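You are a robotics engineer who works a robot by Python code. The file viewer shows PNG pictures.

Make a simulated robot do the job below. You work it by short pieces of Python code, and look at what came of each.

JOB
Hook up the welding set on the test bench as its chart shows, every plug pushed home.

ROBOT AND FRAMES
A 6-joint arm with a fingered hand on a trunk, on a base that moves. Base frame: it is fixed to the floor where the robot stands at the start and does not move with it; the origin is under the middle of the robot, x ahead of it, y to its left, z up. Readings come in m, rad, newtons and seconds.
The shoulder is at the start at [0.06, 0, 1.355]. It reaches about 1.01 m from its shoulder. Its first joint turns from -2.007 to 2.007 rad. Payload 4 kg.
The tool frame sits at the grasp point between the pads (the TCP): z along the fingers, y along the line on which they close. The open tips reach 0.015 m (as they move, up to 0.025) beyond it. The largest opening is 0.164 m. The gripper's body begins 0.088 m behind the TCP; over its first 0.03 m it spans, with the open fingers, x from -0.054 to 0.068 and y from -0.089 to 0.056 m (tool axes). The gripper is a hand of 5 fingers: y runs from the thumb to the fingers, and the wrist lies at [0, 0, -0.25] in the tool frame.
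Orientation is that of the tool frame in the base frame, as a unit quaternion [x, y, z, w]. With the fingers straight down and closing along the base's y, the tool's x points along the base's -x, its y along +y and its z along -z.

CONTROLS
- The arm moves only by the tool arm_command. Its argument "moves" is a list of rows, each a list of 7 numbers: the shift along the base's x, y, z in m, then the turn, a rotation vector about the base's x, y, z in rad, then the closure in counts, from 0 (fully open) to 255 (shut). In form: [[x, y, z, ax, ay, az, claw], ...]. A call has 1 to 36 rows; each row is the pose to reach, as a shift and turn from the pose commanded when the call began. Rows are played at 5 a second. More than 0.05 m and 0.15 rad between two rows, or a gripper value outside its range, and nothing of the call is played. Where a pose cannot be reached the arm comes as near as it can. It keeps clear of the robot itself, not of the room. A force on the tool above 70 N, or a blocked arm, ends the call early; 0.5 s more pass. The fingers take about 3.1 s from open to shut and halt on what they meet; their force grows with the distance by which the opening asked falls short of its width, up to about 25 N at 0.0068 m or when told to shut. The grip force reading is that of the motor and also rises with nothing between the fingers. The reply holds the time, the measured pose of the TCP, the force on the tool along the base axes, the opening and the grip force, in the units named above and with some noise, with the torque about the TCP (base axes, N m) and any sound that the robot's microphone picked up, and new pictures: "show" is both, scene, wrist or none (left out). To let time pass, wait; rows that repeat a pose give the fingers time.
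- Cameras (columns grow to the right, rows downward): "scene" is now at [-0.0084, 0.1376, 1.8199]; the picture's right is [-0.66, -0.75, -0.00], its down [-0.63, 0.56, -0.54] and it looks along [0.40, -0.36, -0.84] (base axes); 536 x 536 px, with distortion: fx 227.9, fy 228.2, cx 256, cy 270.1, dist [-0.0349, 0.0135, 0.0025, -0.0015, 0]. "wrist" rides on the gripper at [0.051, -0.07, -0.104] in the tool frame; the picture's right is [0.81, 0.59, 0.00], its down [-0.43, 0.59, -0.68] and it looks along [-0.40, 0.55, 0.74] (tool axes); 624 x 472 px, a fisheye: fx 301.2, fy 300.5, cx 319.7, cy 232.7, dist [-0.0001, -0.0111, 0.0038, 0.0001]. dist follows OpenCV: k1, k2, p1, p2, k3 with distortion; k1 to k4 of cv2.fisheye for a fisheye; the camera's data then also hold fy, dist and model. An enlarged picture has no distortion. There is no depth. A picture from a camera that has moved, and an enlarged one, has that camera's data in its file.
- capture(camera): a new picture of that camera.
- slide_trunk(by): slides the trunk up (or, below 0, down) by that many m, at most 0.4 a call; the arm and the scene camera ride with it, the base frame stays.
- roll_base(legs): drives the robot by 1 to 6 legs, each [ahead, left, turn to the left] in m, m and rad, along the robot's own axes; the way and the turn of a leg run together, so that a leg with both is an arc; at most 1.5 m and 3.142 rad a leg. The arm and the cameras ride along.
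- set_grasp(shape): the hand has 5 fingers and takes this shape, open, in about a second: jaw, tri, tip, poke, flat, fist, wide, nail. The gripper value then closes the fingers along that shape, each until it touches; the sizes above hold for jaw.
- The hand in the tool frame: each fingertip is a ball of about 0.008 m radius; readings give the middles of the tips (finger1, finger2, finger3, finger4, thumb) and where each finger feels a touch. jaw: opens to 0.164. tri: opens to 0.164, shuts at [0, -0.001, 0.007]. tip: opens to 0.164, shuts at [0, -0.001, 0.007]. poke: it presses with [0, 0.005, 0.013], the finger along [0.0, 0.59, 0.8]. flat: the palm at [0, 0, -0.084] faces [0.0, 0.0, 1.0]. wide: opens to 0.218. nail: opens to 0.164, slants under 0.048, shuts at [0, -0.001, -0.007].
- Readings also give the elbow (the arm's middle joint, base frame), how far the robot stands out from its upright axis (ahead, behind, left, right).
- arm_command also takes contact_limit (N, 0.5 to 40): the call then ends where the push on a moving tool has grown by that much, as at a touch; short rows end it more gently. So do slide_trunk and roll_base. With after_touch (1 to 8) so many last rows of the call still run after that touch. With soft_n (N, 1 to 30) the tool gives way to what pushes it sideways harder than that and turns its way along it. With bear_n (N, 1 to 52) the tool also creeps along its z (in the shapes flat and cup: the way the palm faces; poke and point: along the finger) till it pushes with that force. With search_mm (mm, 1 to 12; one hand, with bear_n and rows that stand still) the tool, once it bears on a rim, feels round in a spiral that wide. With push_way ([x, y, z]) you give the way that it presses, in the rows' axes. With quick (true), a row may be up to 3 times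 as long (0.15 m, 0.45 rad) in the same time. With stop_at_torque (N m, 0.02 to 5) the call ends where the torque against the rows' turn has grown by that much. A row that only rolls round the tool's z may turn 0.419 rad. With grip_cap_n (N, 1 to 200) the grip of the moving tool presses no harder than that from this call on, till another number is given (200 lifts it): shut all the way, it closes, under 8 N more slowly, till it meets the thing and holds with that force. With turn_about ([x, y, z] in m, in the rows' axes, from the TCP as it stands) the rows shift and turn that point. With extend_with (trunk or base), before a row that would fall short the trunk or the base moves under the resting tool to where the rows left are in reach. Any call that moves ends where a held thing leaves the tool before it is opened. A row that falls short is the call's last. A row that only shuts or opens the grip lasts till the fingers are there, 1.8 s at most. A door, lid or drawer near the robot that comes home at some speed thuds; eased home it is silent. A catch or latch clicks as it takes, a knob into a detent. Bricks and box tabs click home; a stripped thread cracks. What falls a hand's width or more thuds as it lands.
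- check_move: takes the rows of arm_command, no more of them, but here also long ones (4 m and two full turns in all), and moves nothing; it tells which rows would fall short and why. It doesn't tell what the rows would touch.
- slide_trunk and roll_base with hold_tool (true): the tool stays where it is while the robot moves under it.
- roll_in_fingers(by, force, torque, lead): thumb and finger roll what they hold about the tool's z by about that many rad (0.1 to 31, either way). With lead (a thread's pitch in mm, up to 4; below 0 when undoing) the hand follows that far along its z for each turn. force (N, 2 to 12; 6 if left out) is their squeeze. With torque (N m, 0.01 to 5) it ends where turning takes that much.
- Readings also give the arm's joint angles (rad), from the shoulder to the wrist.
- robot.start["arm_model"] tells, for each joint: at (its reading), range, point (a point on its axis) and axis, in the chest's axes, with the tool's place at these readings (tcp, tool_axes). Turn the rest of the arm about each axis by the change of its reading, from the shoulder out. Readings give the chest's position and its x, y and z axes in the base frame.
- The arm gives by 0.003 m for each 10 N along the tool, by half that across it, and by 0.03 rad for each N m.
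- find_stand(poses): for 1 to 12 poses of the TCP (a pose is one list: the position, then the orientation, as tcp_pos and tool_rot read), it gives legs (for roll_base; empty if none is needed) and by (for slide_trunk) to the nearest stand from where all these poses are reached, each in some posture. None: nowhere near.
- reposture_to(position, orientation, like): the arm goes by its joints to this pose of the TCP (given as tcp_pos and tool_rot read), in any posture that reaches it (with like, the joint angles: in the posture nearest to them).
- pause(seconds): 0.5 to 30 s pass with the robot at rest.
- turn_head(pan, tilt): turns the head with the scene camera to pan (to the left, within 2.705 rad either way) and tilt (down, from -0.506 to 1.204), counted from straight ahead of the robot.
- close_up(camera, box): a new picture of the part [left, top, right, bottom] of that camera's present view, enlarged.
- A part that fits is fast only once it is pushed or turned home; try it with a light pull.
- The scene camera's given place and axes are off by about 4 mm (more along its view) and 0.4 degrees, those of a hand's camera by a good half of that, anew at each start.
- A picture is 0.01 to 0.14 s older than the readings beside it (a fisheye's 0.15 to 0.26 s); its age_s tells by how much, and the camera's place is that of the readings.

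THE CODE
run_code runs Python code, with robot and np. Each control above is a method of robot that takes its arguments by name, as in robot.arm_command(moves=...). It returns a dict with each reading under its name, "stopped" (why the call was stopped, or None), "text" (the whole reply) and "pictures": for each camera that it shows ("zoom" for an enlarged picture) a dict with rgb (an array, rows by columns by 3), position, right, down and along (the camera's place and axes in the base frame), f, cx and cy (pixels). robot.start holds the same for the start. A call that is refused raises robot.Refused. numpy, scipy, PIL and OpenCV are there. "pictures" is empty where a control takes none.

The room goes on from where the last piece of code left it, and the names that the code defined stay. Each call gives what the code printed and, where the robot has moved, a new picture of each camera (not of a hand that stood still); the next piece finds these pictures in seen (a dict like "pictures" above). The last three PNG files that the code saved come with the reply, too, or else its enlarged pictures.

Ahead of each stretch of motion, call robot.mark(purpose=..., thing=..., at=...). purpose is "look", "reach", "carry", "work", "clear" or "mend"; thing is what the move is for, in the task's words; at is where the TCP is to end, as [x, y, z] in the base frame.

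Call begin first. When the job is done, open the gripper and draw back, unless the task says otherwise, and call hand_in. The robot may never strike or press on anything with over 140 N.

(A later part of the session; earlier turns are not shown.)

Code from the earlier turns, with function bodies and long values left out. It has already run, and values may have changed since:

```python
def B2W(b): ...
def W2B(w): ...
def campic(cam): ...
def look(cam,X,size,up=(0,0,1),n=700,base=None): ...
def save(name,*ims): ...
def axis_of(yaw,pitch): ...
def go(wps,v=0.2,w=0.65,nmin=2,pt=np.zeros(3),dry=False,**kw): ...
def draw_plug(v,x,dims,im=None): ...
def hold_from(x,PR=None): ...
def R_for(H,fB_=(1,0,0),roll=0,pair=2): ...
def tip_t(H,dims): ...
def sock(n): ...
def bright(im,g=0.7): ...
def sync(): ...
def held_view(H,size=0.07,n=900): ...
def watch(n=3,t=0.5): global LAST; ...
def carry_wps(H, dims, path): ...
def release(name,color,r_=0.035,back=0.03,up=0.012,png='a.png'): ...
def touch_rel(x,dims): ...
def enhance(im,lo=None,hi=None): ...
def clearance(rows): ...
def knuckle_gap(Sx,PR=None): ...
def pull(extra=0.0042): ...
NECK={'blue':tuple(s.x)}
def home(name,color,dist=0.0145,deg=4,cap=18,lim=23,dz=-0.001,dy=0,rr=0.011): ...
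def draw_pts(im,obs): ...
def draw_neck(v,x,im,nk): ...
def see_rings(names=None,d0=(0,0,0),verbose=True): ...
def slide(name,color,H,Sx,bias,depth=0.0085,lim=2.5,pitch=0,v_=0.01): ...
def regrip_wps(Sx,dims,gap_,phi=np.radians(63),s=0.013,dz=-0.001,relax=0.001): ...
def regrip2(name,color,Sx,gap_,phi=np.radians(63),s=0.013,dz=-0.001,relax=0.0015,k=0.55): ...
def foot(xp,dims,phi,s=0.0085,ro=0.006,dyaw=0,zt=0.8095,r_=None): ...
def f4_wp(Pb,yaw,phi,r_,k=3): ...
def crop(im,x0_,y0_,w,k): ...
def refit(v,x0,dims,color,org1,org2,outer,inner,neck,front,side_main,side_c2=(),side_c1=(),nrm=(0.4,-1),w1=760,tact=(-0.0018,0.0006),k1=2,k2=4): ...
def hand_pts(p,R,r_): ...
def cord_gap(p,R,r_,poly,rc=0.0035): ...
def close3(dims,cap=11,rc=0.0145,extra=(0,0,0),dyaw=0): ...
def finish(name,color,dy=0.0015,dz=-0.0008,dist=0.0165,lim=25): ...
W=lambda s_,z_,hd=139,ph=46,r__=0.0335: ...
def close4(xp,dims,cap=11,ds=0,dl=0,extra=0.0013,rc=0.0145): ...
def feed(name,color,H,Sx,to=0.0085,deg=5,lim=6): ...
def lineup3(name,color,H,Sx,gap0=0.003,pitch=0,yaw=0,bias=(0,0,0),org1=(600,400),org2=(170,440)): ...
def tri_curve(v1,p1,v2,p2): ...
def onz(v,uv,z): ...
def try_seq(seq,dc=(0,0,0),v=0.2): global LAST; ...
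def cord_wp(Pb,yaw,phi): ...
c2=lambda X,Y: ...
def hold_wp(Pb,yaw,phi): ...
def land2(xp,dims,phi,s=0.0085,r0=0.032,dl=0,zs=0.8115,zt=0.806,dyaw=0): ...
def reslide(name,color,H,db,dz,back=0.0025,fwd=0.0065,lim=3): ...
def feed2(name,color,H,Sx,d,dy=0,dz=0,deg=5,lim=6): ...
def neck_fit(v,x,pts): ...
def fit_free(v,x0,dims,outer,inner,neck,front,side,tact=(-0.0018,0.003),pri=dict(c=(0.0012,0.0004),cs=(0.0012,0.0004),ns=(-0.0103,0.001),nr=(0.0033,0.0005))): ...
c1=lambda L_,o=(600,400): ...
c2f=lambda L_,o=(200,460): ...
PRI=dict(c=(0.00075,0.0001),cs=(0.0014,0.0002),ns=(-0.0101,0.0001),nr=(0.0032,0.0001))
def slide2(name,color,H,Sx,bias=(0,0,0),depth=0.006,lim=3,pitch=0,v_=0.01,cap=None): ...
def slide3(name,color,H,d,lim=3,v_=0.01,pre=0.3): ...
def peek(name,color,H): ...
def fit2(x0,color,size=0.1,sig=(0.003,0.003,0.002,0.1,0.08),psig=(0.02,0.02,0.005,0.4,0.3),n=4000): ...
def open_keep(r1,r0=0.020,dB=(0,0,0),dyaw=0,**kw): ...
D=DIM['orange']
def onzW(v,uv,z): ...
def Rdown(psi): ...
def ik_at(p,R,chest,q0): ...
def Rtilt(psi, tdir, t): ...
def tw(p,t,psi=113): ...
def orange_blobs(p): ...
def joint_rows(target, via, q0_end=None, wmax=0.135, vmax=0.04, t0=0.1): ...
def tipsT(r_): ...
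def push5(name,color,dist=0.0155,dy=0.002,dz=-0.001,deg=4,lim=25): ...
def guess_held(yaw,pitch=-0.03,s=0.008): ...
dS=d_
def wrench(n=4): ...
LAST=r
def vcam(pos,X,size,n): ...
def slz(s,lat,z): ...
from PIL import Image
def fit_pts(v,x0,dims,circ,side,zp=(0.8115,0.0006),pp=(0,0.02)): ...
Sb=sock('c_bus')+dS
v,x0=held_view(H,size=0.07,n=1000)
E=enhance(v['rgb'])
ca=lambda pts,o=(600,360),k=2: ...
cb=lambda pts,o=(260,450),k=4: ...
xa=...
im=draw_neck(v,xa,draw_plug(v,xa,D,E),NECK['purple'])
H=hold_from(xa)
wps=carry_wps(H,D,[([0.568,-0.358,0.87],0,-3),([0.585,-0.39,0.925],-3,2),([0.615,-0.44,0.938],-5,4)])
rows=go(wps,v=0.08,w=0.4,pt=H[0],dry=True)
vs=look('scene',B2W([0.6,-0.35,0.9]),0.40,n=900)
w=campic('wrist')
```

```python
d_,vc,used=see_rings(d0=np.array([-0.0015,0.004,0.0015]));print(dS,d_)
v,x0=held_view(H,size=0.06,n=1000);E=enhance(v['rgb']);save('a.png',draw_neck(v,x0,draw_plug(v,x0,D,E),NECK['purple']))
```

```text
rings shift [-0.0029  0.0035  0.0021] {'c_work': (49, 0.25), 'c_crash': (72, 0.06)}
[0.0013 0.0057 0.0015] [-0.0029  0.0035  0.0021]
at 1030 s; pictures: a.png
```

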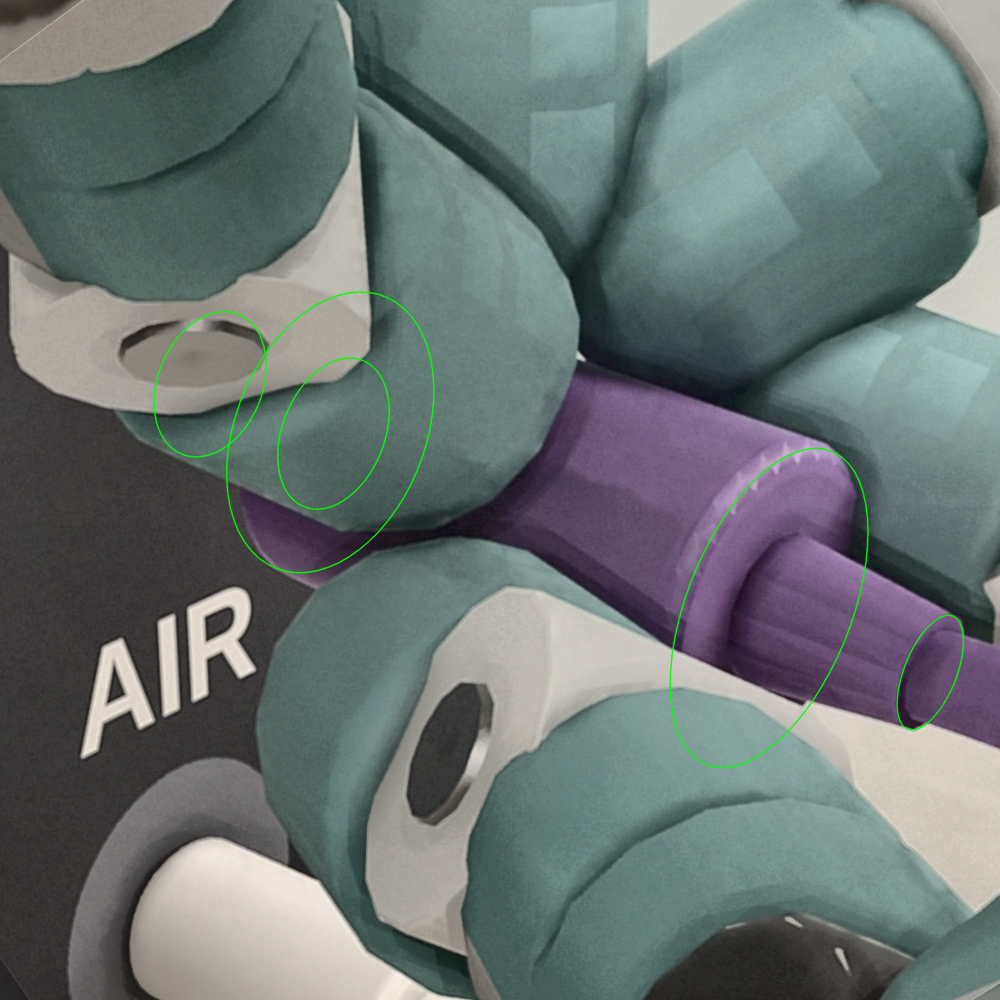

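```python
dS=d_.copy();Sx=sock('c_bus')+dS
for pt_ in (4,6,8,10):
    Ri=R_for(H,W2B(axis_of(0,np.radians(pt_))));print(pt_,knuckle_gap(Sx,(B2W(Sx)-Ri@tip_t(H,D),Ri)))
sync()
wps=carry_wps(H,D,[([0.633,-0.478,0.934],-2,6),(Sx+[-0.0625,0,-0.0063],0,8)])
rows=go(wps,v=0.05,w=0.4,pt=H[0],dry=True);print(clearance(rows).min(0))
r=go(wps,v=0.05,w=0.4,pt=H[0],quiet=True);watch(2)
vs=look('scene',B2W([0.6,-0.38,0.9]),0.40,n=900);save('c.png',bright(vs['rgb'],0.8))
Sx,v,x0=peek('c_bus','purple',H)
```

```text
4 [16.7 12.7 22.3 26.4 24. ]
6 [17.  13.8 22.7 26.4 23.7]
8 [17.3 14.9 23.  26.4 23.4]
10 [17.6 15.8 23.3 26.3 23.1]
rows 8 maxerr 1.5252797291050973e-07 margins [1.308  1.4499 0.4867 2.6361 0.3844 2.3384] min|q6| 0.9992163413599411 end [ 0.6467  1.1963  1.9251 -0.2262 -0.9992  0.6636]
[0.1099 0.0265]
w 0.0233 ff 9.7 F [0.13, 0.47, -0.32] r [ 9.5  9.9  9.8 17.6 19.9] z [0.9 2.6 0.2 4.4 7.1] ang4 171 touch [0, 0, 0, 1, 1]
w 0.0233 ff 9.9 F [-0.25, 0.33, -0.32] r [ 9.5  9.9  9.8 17.6 19.9] z [0.9 2.6 0.2 4.4 7.1] ang4 171 touch [0, 0, 0, 1, 1]
w 0.0233 ff 9.5 F [0.25, 0.23, -0.24] r [ 9.5  9.9  9.8 17.6 19.9] z [0.9 2.6 0.2 4.4 7.1] ang4 171 touch [0, 0, 0, 1, 1]
rings shift [-0.0024  0.0041 -0.0002] {'c_air': (59, 0.31), 'c_crash': (72, 0.2), 'c_bus': (46, 0.08)}
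own ring [-0.0033  0.0046  0.0001] [(46, 0.04)]
tip-S if unmoved in hand [-0.0177 -0.0019  0.0022] finger gaps [37.1 32.5 40.7 44.1 40.2] phi 56.1
at 1034 s; pictures: scene, wrist, c.png, a.png, b.png
```

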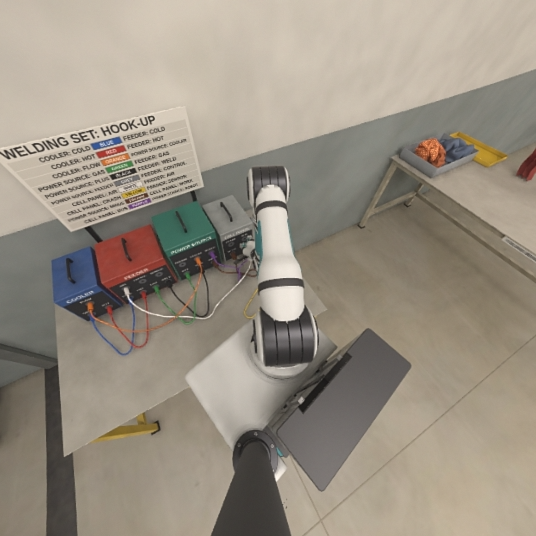

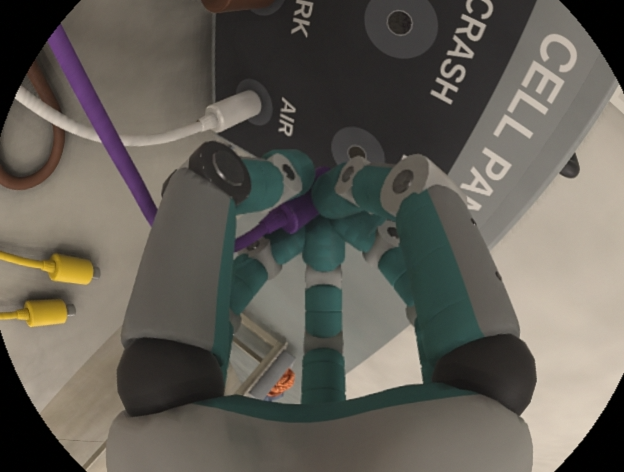

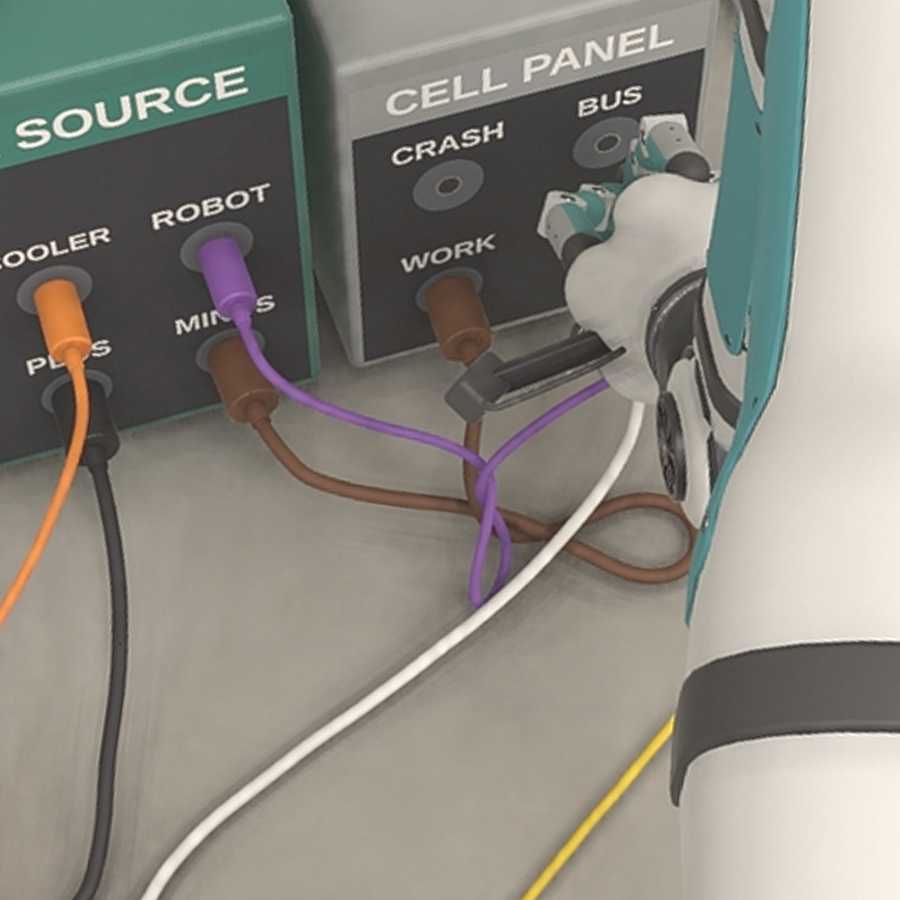

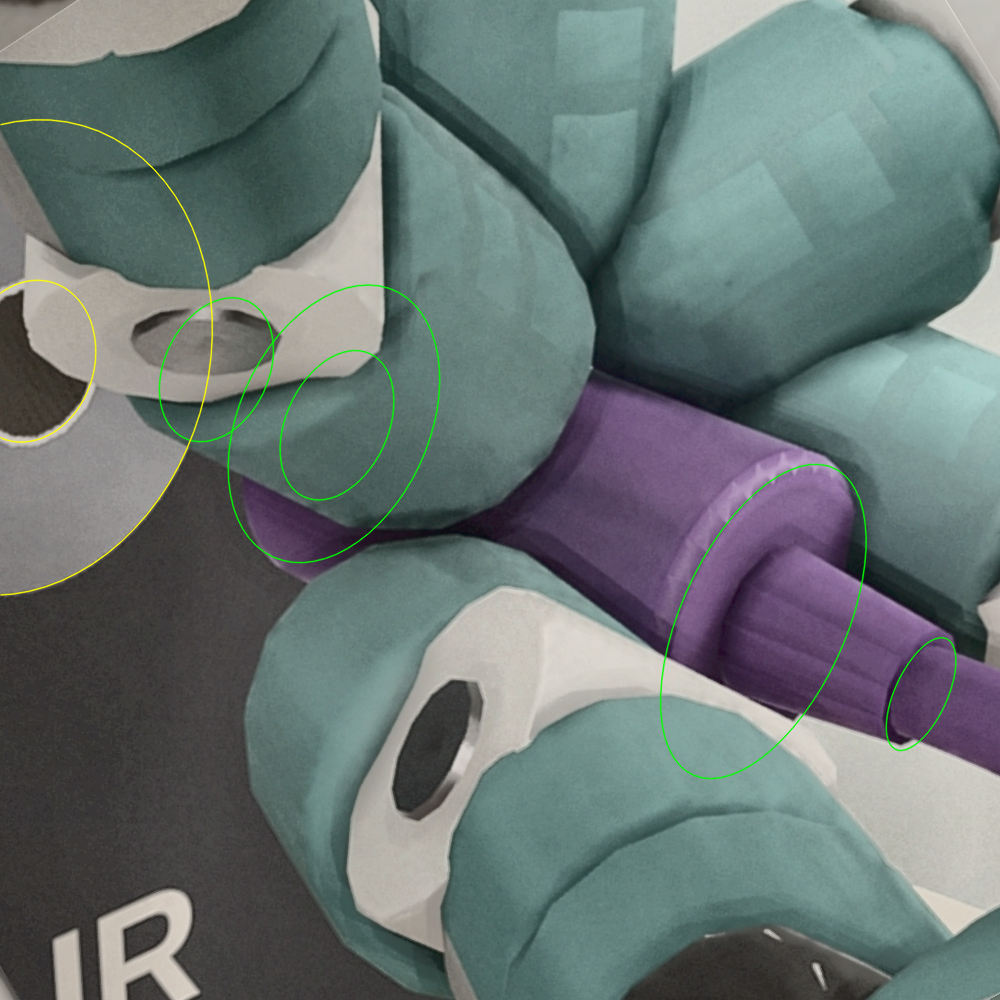

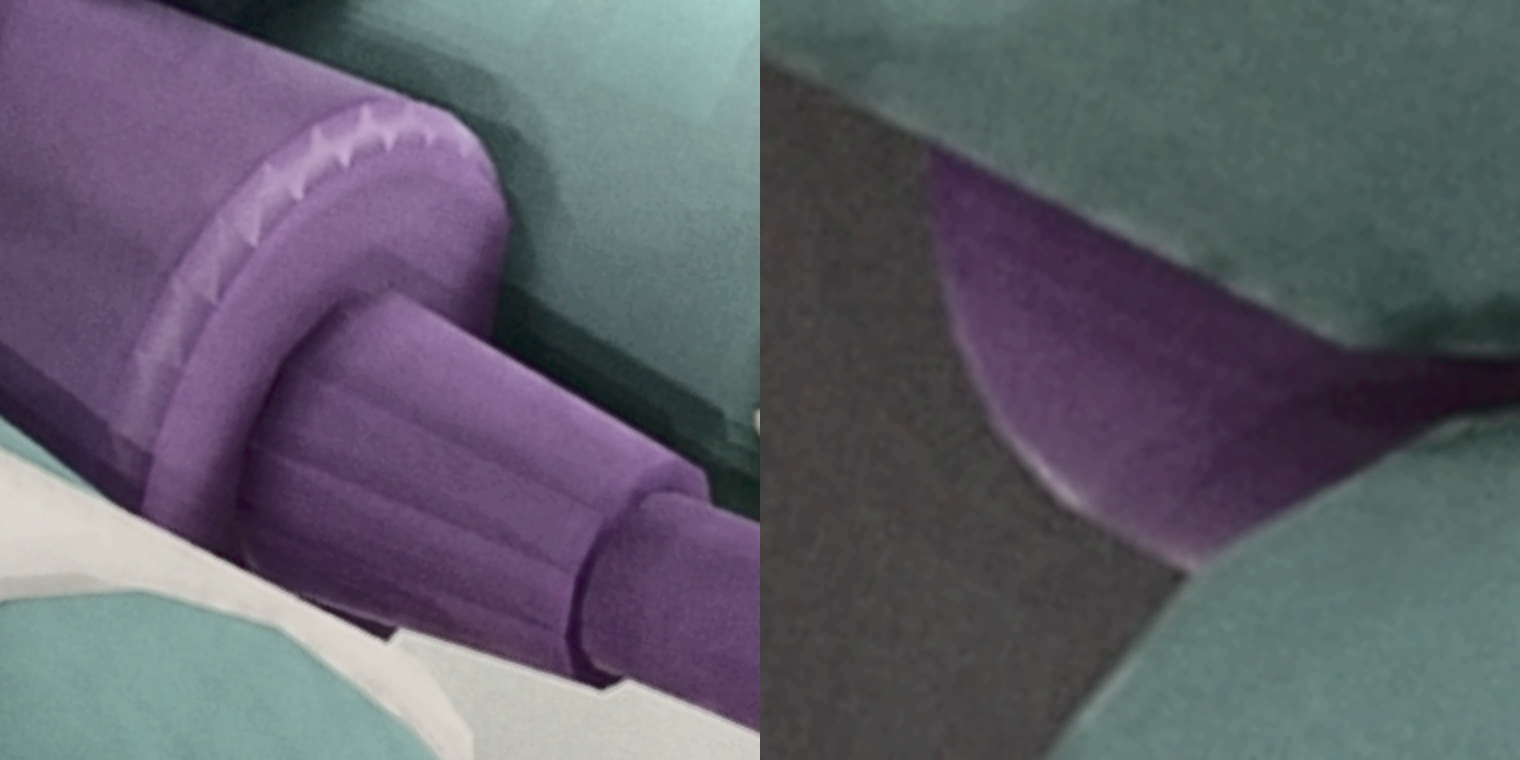

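```python
c1=lambda pts:[(600+x/2,400+y/2) for x,y in pts]
c2f=lambda pts:[(200+(x-760)/4,440+y/4) for x,y in pts]
xa,sh=fit_free(v,x0,D,c1([(360,97),(300,130),(230,198),(165,290),(120,395)]),c1([(485,160),(508,215),(500,305),(330,178),(265,245),(205,335),(160,430),(145,500)]),c1([(680,462),(635,482),(595,530),(572,595),(570,660),(603,688)]),c2f([(930,170),(945,295),(992,410),(1070,503)]),c1([(200,10),(300,50),(410,98)])+c2f([(1120,535),(1180,567)]),tact=(-0.001,0.002),pri=PRI)
im=draw_neck(v,xa,draw_plug(v,xa,D,enhance(v['rgb'])),NECK['purple']);save('a.png',im);touch_rel(xa,D)
```

```text
rms 1.21 sd [0.0006 0.0007 0.0003 0.0114 0.0069 0.0001 0.0002 0.0001 0.0001] shape [ 0.8   1.31 -9.91  3.22]
plug [ 0.6499 -0.4936  0.9321] [-1.0733  6.0488] tips s [16.4 21.4 13.3  8.8 11.3] radial [12.9 17.8 18.  17.9 11.3] phi_eff 51
tip-S [-0.0186 -0.0014  0.0018]
tips (s,l,u) [[16.4, 6.4, 11.3], [21.4, -4.0, 17.4], [13.3, -12.2, 13.2], [8.8, -17.8, 2.2], [11.3, 9.5, -6.0]]
touch (s,l,u) [None, None, None, [10.2, -13.4, 3.5], [10.9, 5.2, -4.7]]
at 1034 s; pictures: a.png
```

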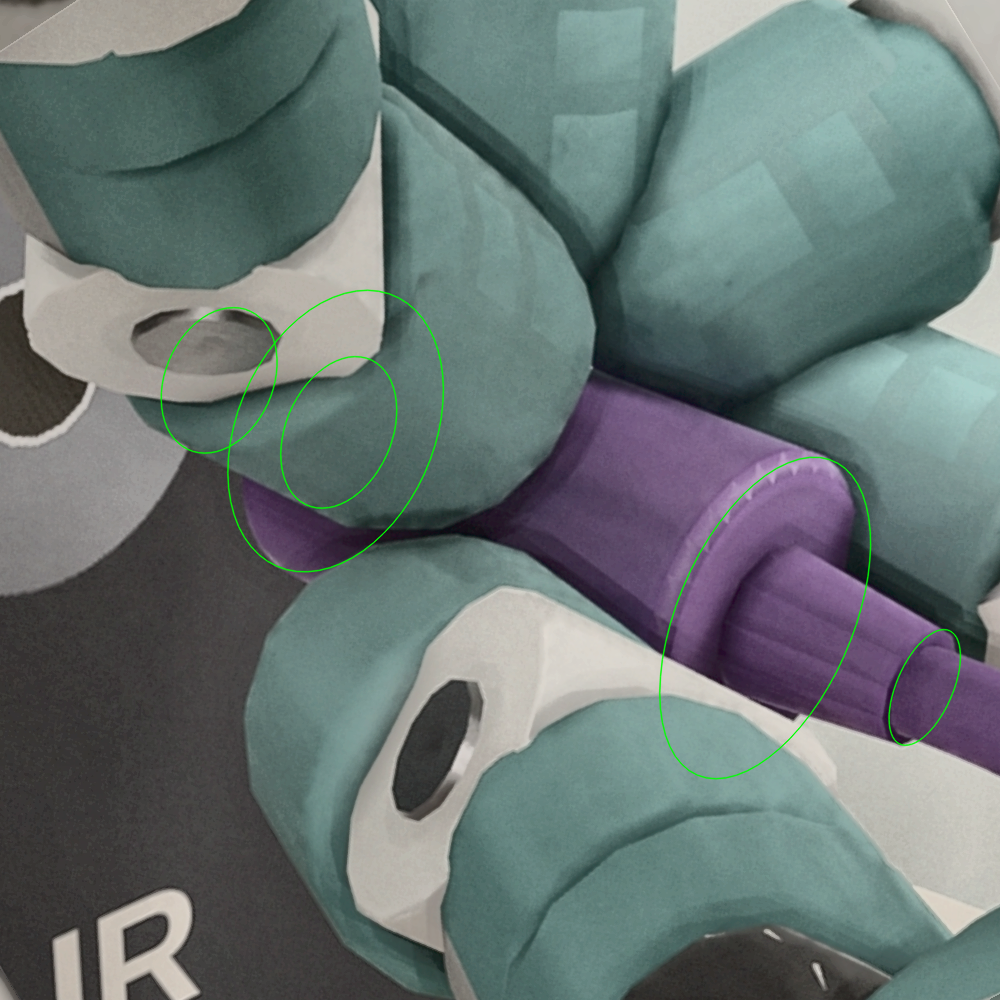

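```python
xa,sh=fit_free(v,x0,D,c1([(360,97),(300,130),(230,198),(165,290),(120,395)]),c1([(485,160),(508,215),(500,305),(330,178),(265,245),(205,335),(160,430),(145,500)]),c1([(680,462),(635,482),(595,530),(572,595),(570,660),(603,688)]),c2f([(930,170),(945,295),(992,410),(1070,503)]),c1([(200,10),(300,50),(410,98)])+c2f([(1120,535),(1180,567)]),tact=(-0.0025,0.001),pri=PRI)
touch_rel(xa,D);H=hold_from(xa)
dS=Sx-sock('c_bus')
Sx,v,x0=lineup3('c_bus','purple',H,Sx,gap0=0.003,pitch=3,yaw=0,org2=(200,440))
```

```text
rms 1.20 sd [0.0006 0.0007 0.0003 0.011  0.0069 0.0001 0.0002 0.0001 0.0001] shape [ 0.8   1.31 -9.92  3.22]
plug [ 0.65   -0.4937  0.932 ] [-1.0084  6.0707] tips s [16.3 21.3 13.2  8.7 11.2] radial [13.  17.8 18.  17.8 11.3] phi_eff 51
tip-S [-0.0185 -0.0014  0.0018]
tips (s,l,u) [[16.3, 6.4, 11.3], [21.3, -3.9, 17.4], [13.2, -12.1, 13.3], [8.7, -17.7, 2.2], [11.2, 9.6, -5.9]]
touch (s,l,u) [None, None, None, [10.1, -13.3, 3.6], [10.8, 5.3, -4.6]]
w 0.0233 ff 9.9 F [-0.18, 0.06, 0.0] r [ 9.5  9.9  9.8 17.6 19.9] z [0.9 2.6 0.2 4.4 7.1] ang4 171 touch [0, 0, 0, 1, 1]
rings shift [-0.0044  0.004   0.0015] {'c_air': (58, 0.23), 'c_crash': (72, 0.21), 'c_bus': (28, 0.07)}
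own ring [-0.0046  0.0042  0.0015] [(29, 0.05)]
e [-0.0024  0.001  -0.0003] [20.7 14.7 23.9 27.8 24.9] 53.65744651858388
at 1036 s; pictures: scene, wrist, b.png, c.png
```

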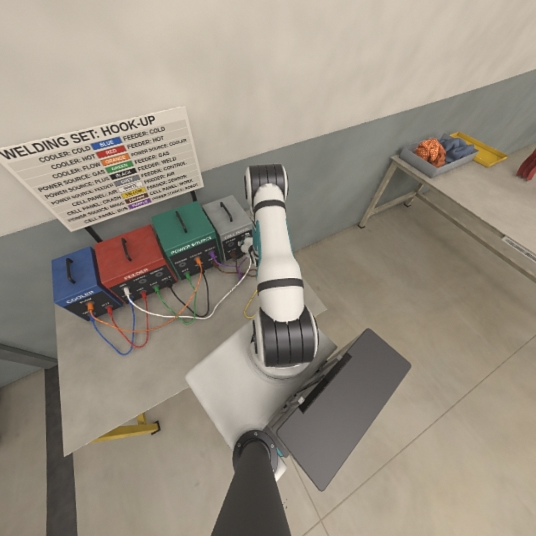

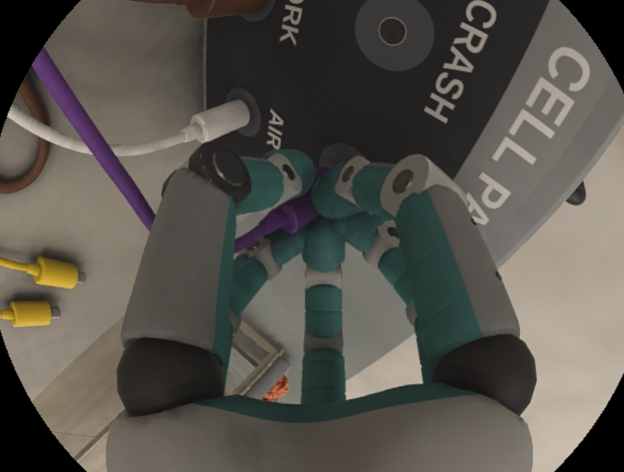

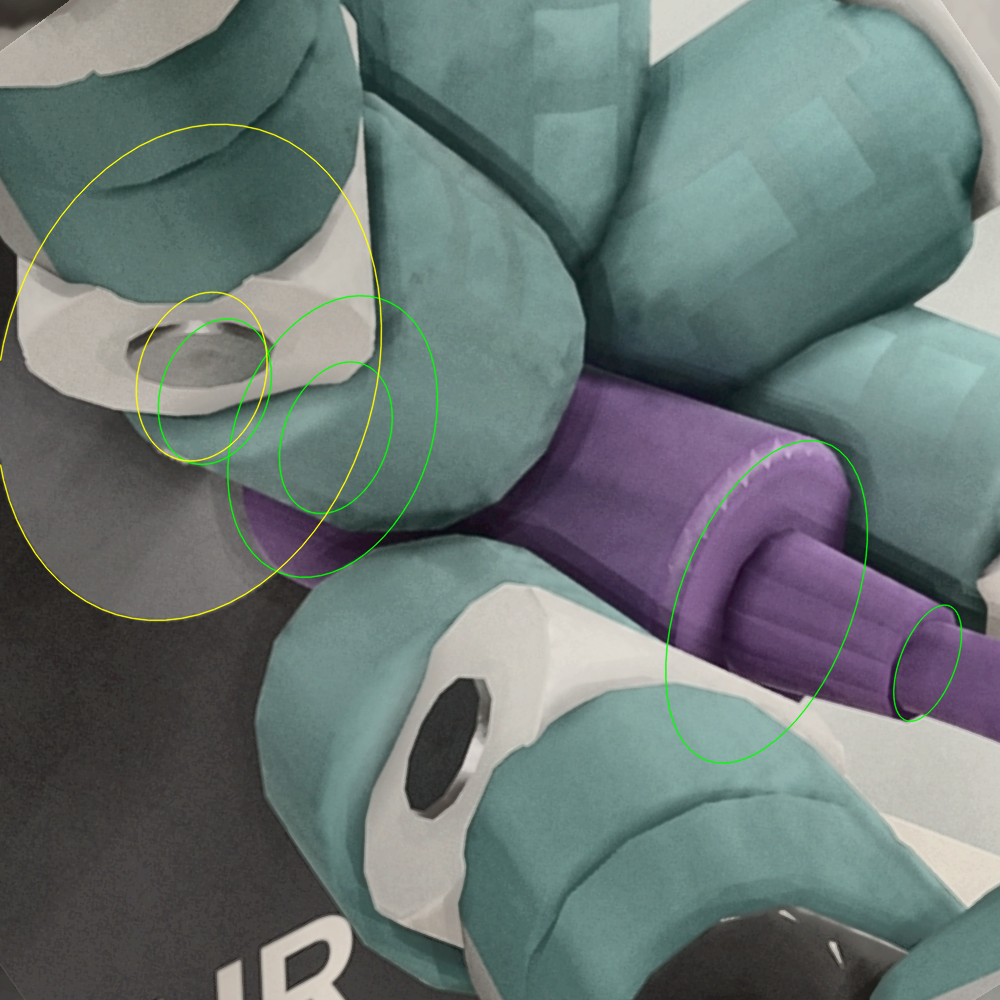

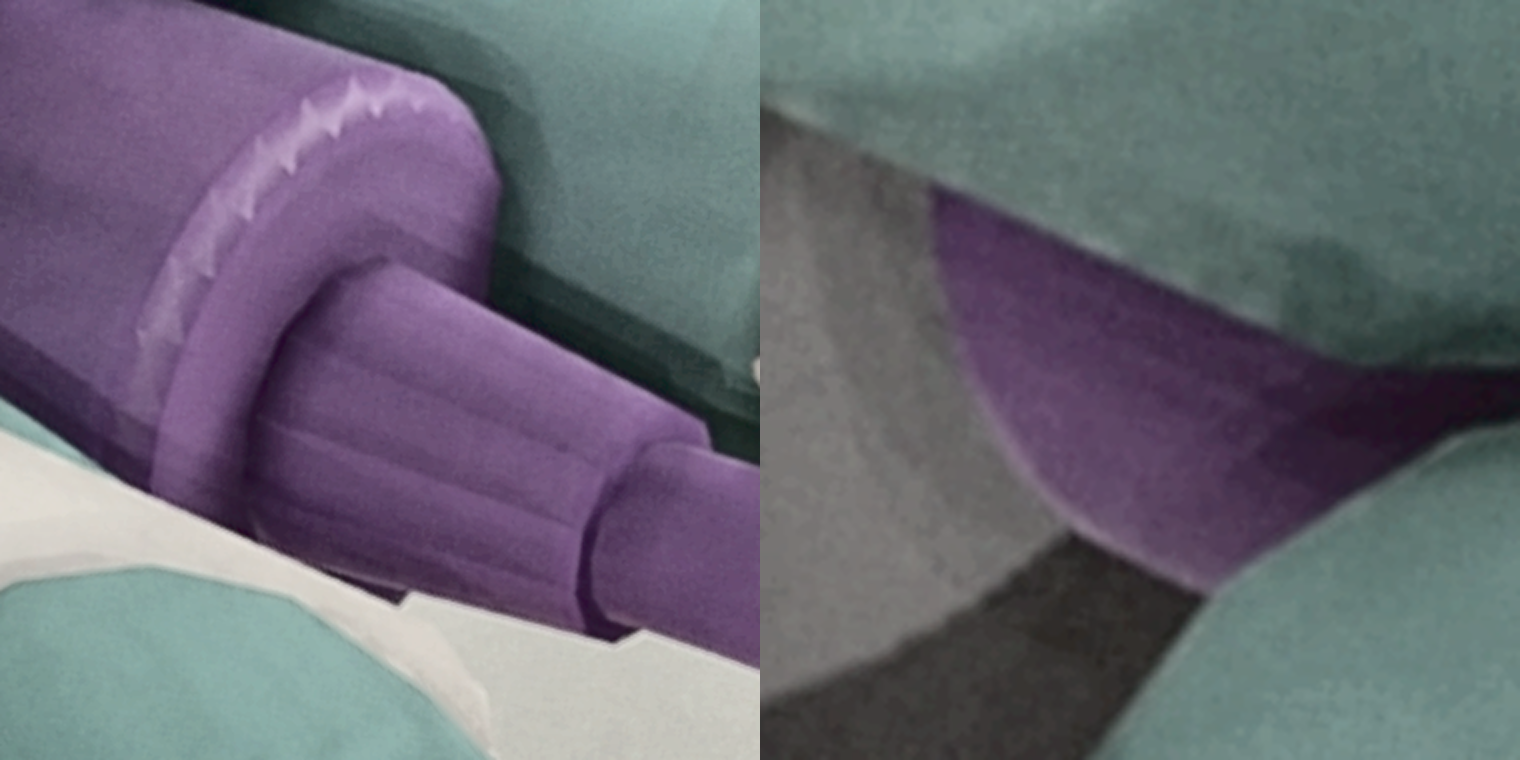

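```python
dS=Sx-sock('c_bus')
Sx,v,x0=slide3('c_bus','purple',H,[0.008,-0.0007,0.0002],lim=2.5)
```

```text
STOPPED stopped in row 6: the force on the tool changed by as much as was asked; the commanded pose now lies on the row's line, as far along as the tool got
F [-0.9065  1.3372  0.8   ]
w 0.0211 ff 8.4 F [-0.91, 1.45, 0.82] r [10.6 11.2  9.5 17.1 21.3] z [1.6 3.4 1.6 4.2 6.5] ang4 172 touch [0, 0, 0, 1, 1]
rings shift [-0.0027  0.0032  0.0013] {'c_air': (58, 0.48), 'c_crash': (72, 0.09)}
own ring [-0.0027  0.0035  0.001 ] [(26, 0.04)]
tip-S if unmoved in hand [0.0018 0.0003 0.0002] finger gaps [15.5  9.1 17.6 23.5 21.4] phi 53.8
at 1038 s; pictures: scene, wrist, a.png, b.png
```

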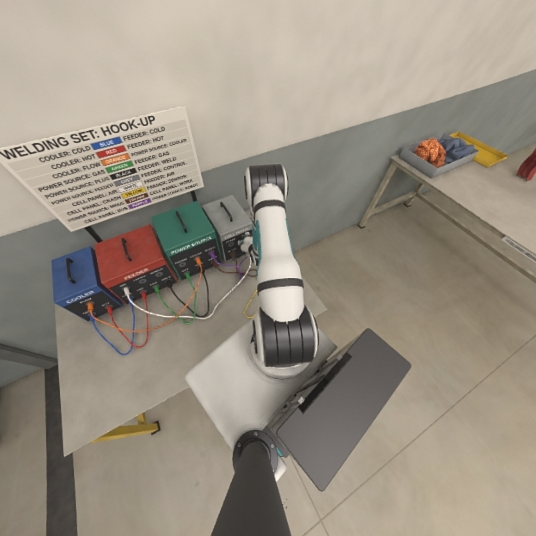

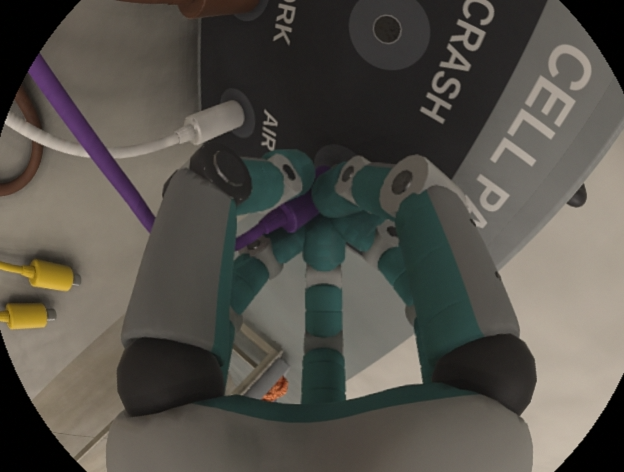

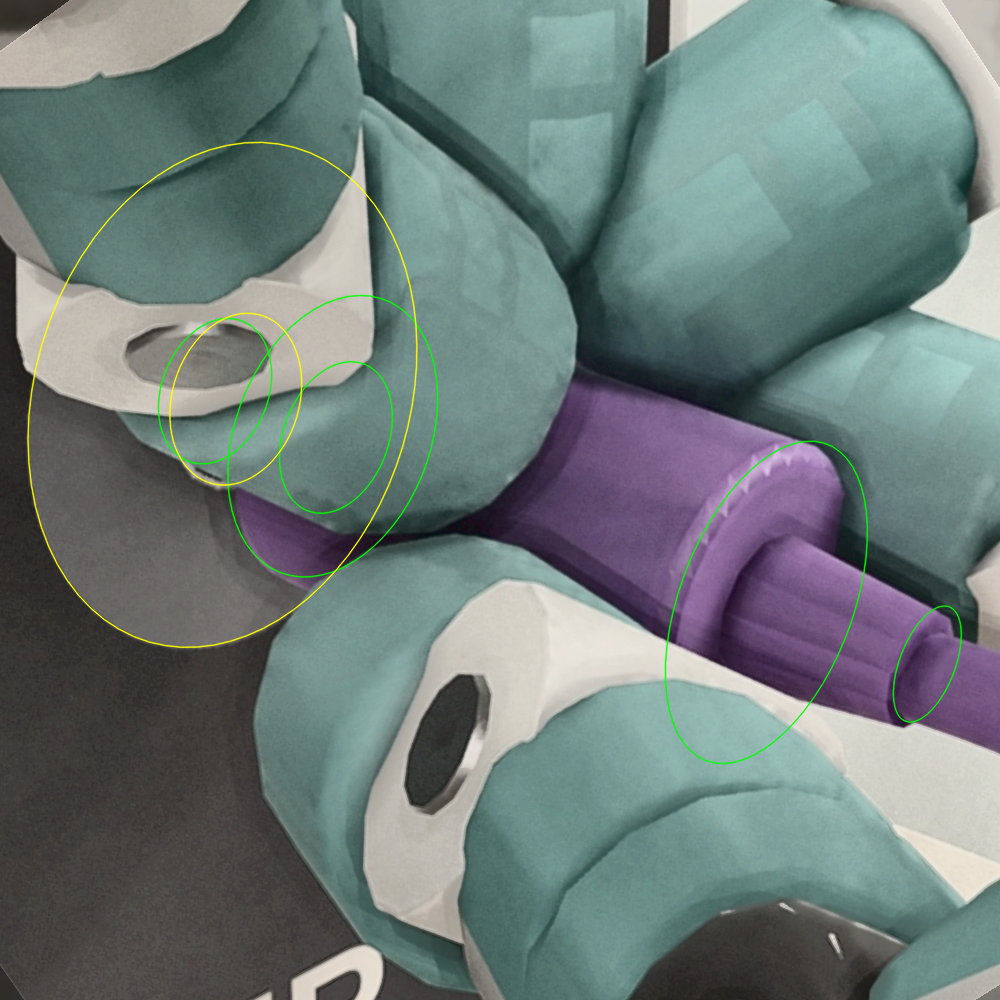

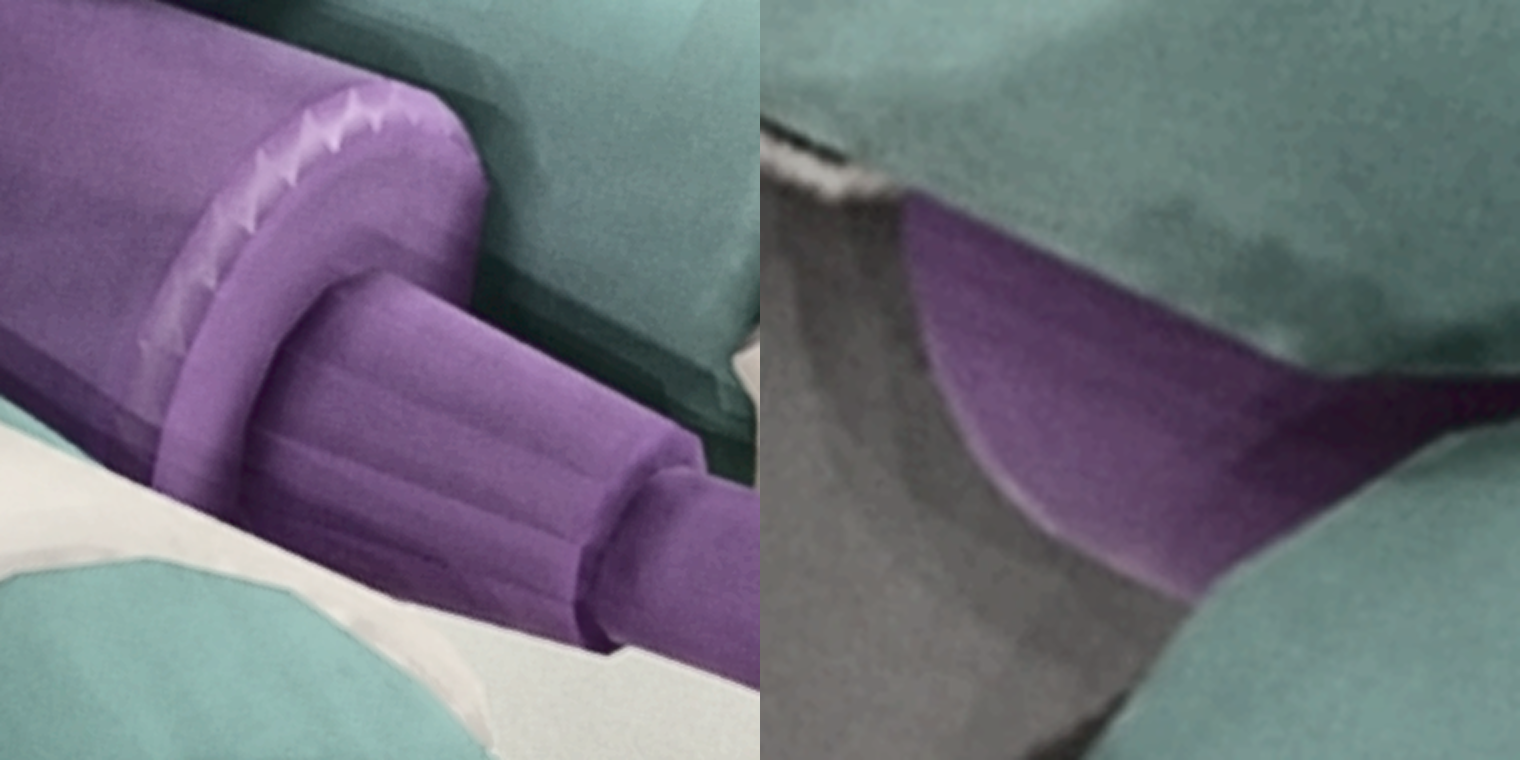

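```python
Sx,g=feed2('c_bus','purple',H,Sx,0.0045,0.0013,0.001,deg=4);print(g,W2B(LAST['mean force']))
```

```text
w 0.0222 ff 11.0 F [-4.16, 1.87, -1.5] r [ 8.9 10.8  9.2 17.3 20.3] z [1.3 2.6 1.2 5.  7. ] ang4 171 touch [0, 0, 0, 1, 1]
rings shift [-0.0031  0.0033  0.0021] {'c_air': (58, 0.57), 'c_crash': (72, 0.07)}
own ring [-0.0031  0.0037  0.0018] [(21, 0.02)]
gaps [13.6  8.9 16.  19.8 17. ] phi 57.249475767673125 rear-S [-0.0402  0.0011 -0.0022]
0.006221653958203316 [-4.4634  0.9383 -1.5   ]
at 1039 s; pictures: scene, wrist, b.png
```

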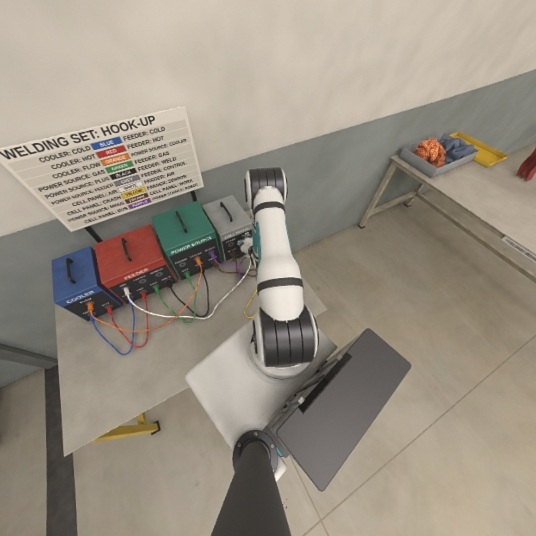

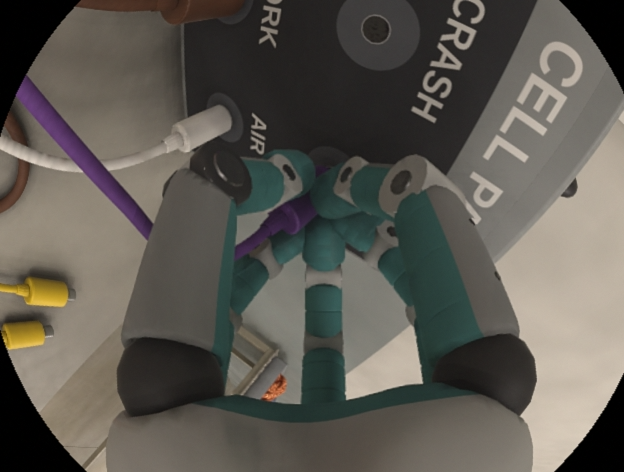

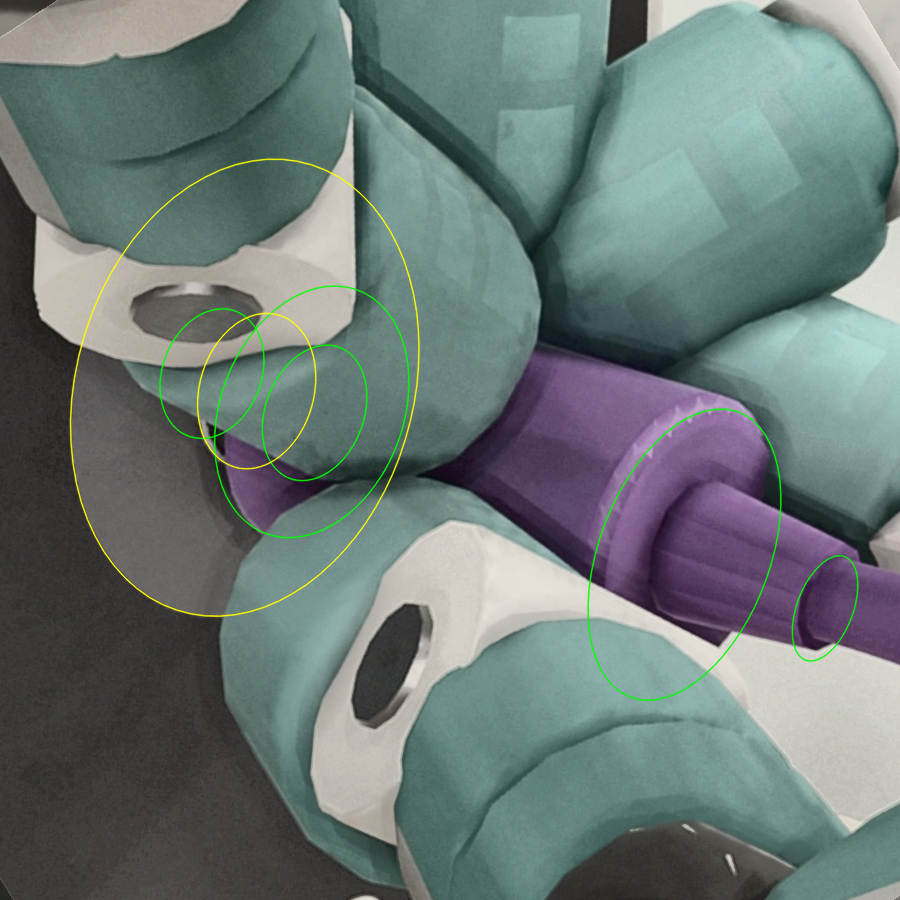

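```python
regrip2('c_bus','purple',Sx,0.007,phi=np.radians(65),relax=0.003,dz=-0.0015);print(W2B(LAST['mean force']))
```

```text
w 0.0181 ff 24.8 F [1.6, -1.09, 3.25] r [12.1 12.9 14.  17.8 15.6] z [5.1 6.5 5.5 4.6 5.5] ang4 197 touch [1, 1, 1, 1, 1]
tips (s,l,u) [[15.3, 11.7, 5.1], [20.6, 0.9, 13.0], [16.1, -13.2, 6.0], [7.2, -10.8, -10.5], [8.7, 9.2, -9.6]]
touch (s,l,u) [[15.5, 7.6, 3.5], [21.9, -0.6, 8.2], [16.6, -8.4, 4.8], [8.9, -9.0, -7.3], [8.3, 7.0, -7.0]]
[ 1.7959 -0.7231  3.25  ]
at 1043 s; pictures: scene, wrist, a.png
```

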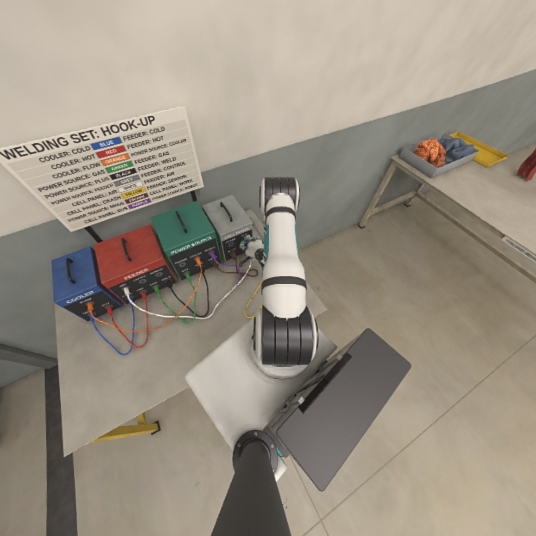

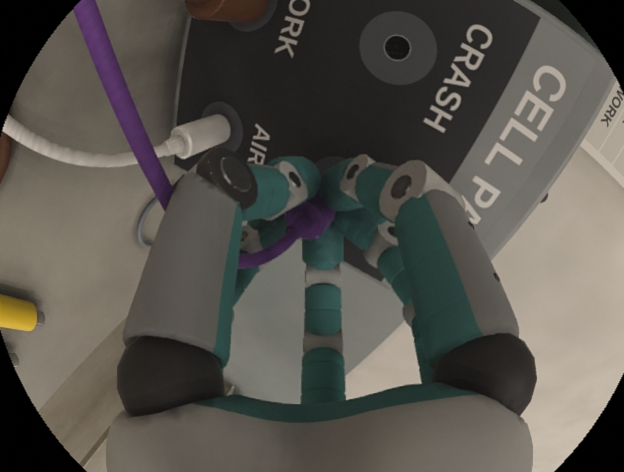

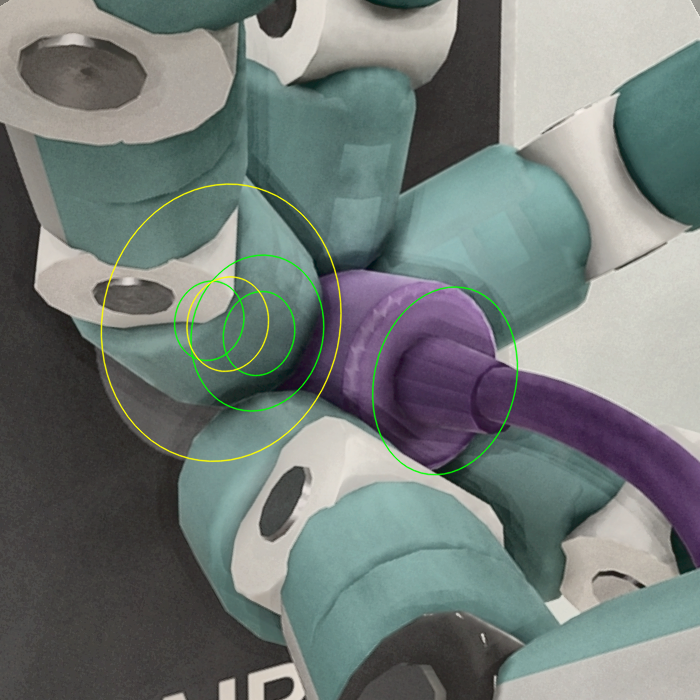

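```python
ok=push5('c_bus','purple',dist=0.0155,dy=0.0,dz=0.0008,deg=2);watch(1)
```

```text
>> heard: snap
push F [-12.4188   0.151    6.5   ] advanced [ 0.0057 -0.0011 -0.0001] snap
w 0.0182 ff 24.9 F [-12.78, 2.39, 5.81] r [12.1 12.9 13.7 17.8 15.6] z [5.1 6.5 5.4 4.6 5.5] ang4 197 touch [1, 1, 1, 1, 1]
at 1045 s; pictures: scene, wrist
```

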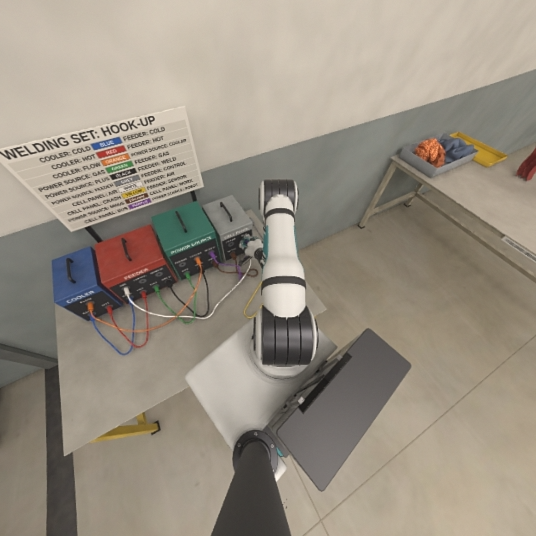

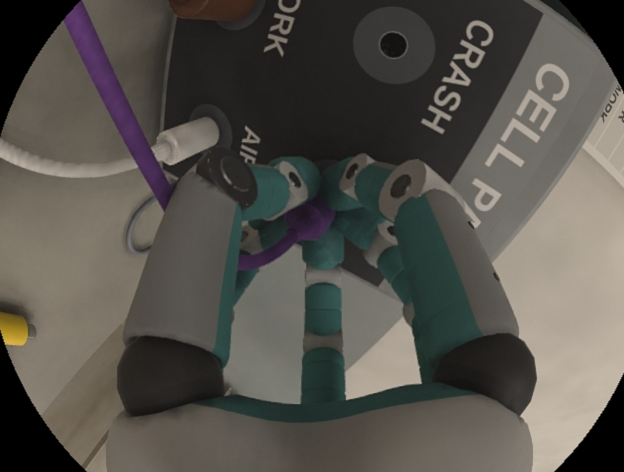

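```python
pull(0.0036);watch(1)
release('c_bus','purple',r_=0.035)
vs=look('scene',B2W([0.6,-0.42,0.88]),0.50,n=1000);save('b.png',bright(vs['rgb'],0.8))
```

```text
pull F [ 1.8712 -1.5358  1.5   ]
w 0.0182 ff 25.1 F [1.85, -2.45, 2.65] r [12.1 12.9 14.5 17.8 15.6] z [5.1 6.5 6.5 4.6 5.5] ang4 197 touch [1, 1, 1, 1, 1]
w 0.0539 ff 0.1 F [0.19, 0.04, -0.07] r [34.4 34.4 34.2 34.8 34.9] z [6.3 6.3 7.2 6.4 6.2] ang4 199 touch []
rings shift [-0.0033  0.0054  0.001 ] {'c_air': (38, 0.36), 'c_crash': (72, 0.16), 'c_bus': (46, 0.13)}
n 56 med err mm 0.02
c_bus purple front of body minus socket [-0.0032  0.0015  0.0001] angles [-2.748   2.0627]
at 1050 s; pictures: scene, wrist, a.png, b.png
```

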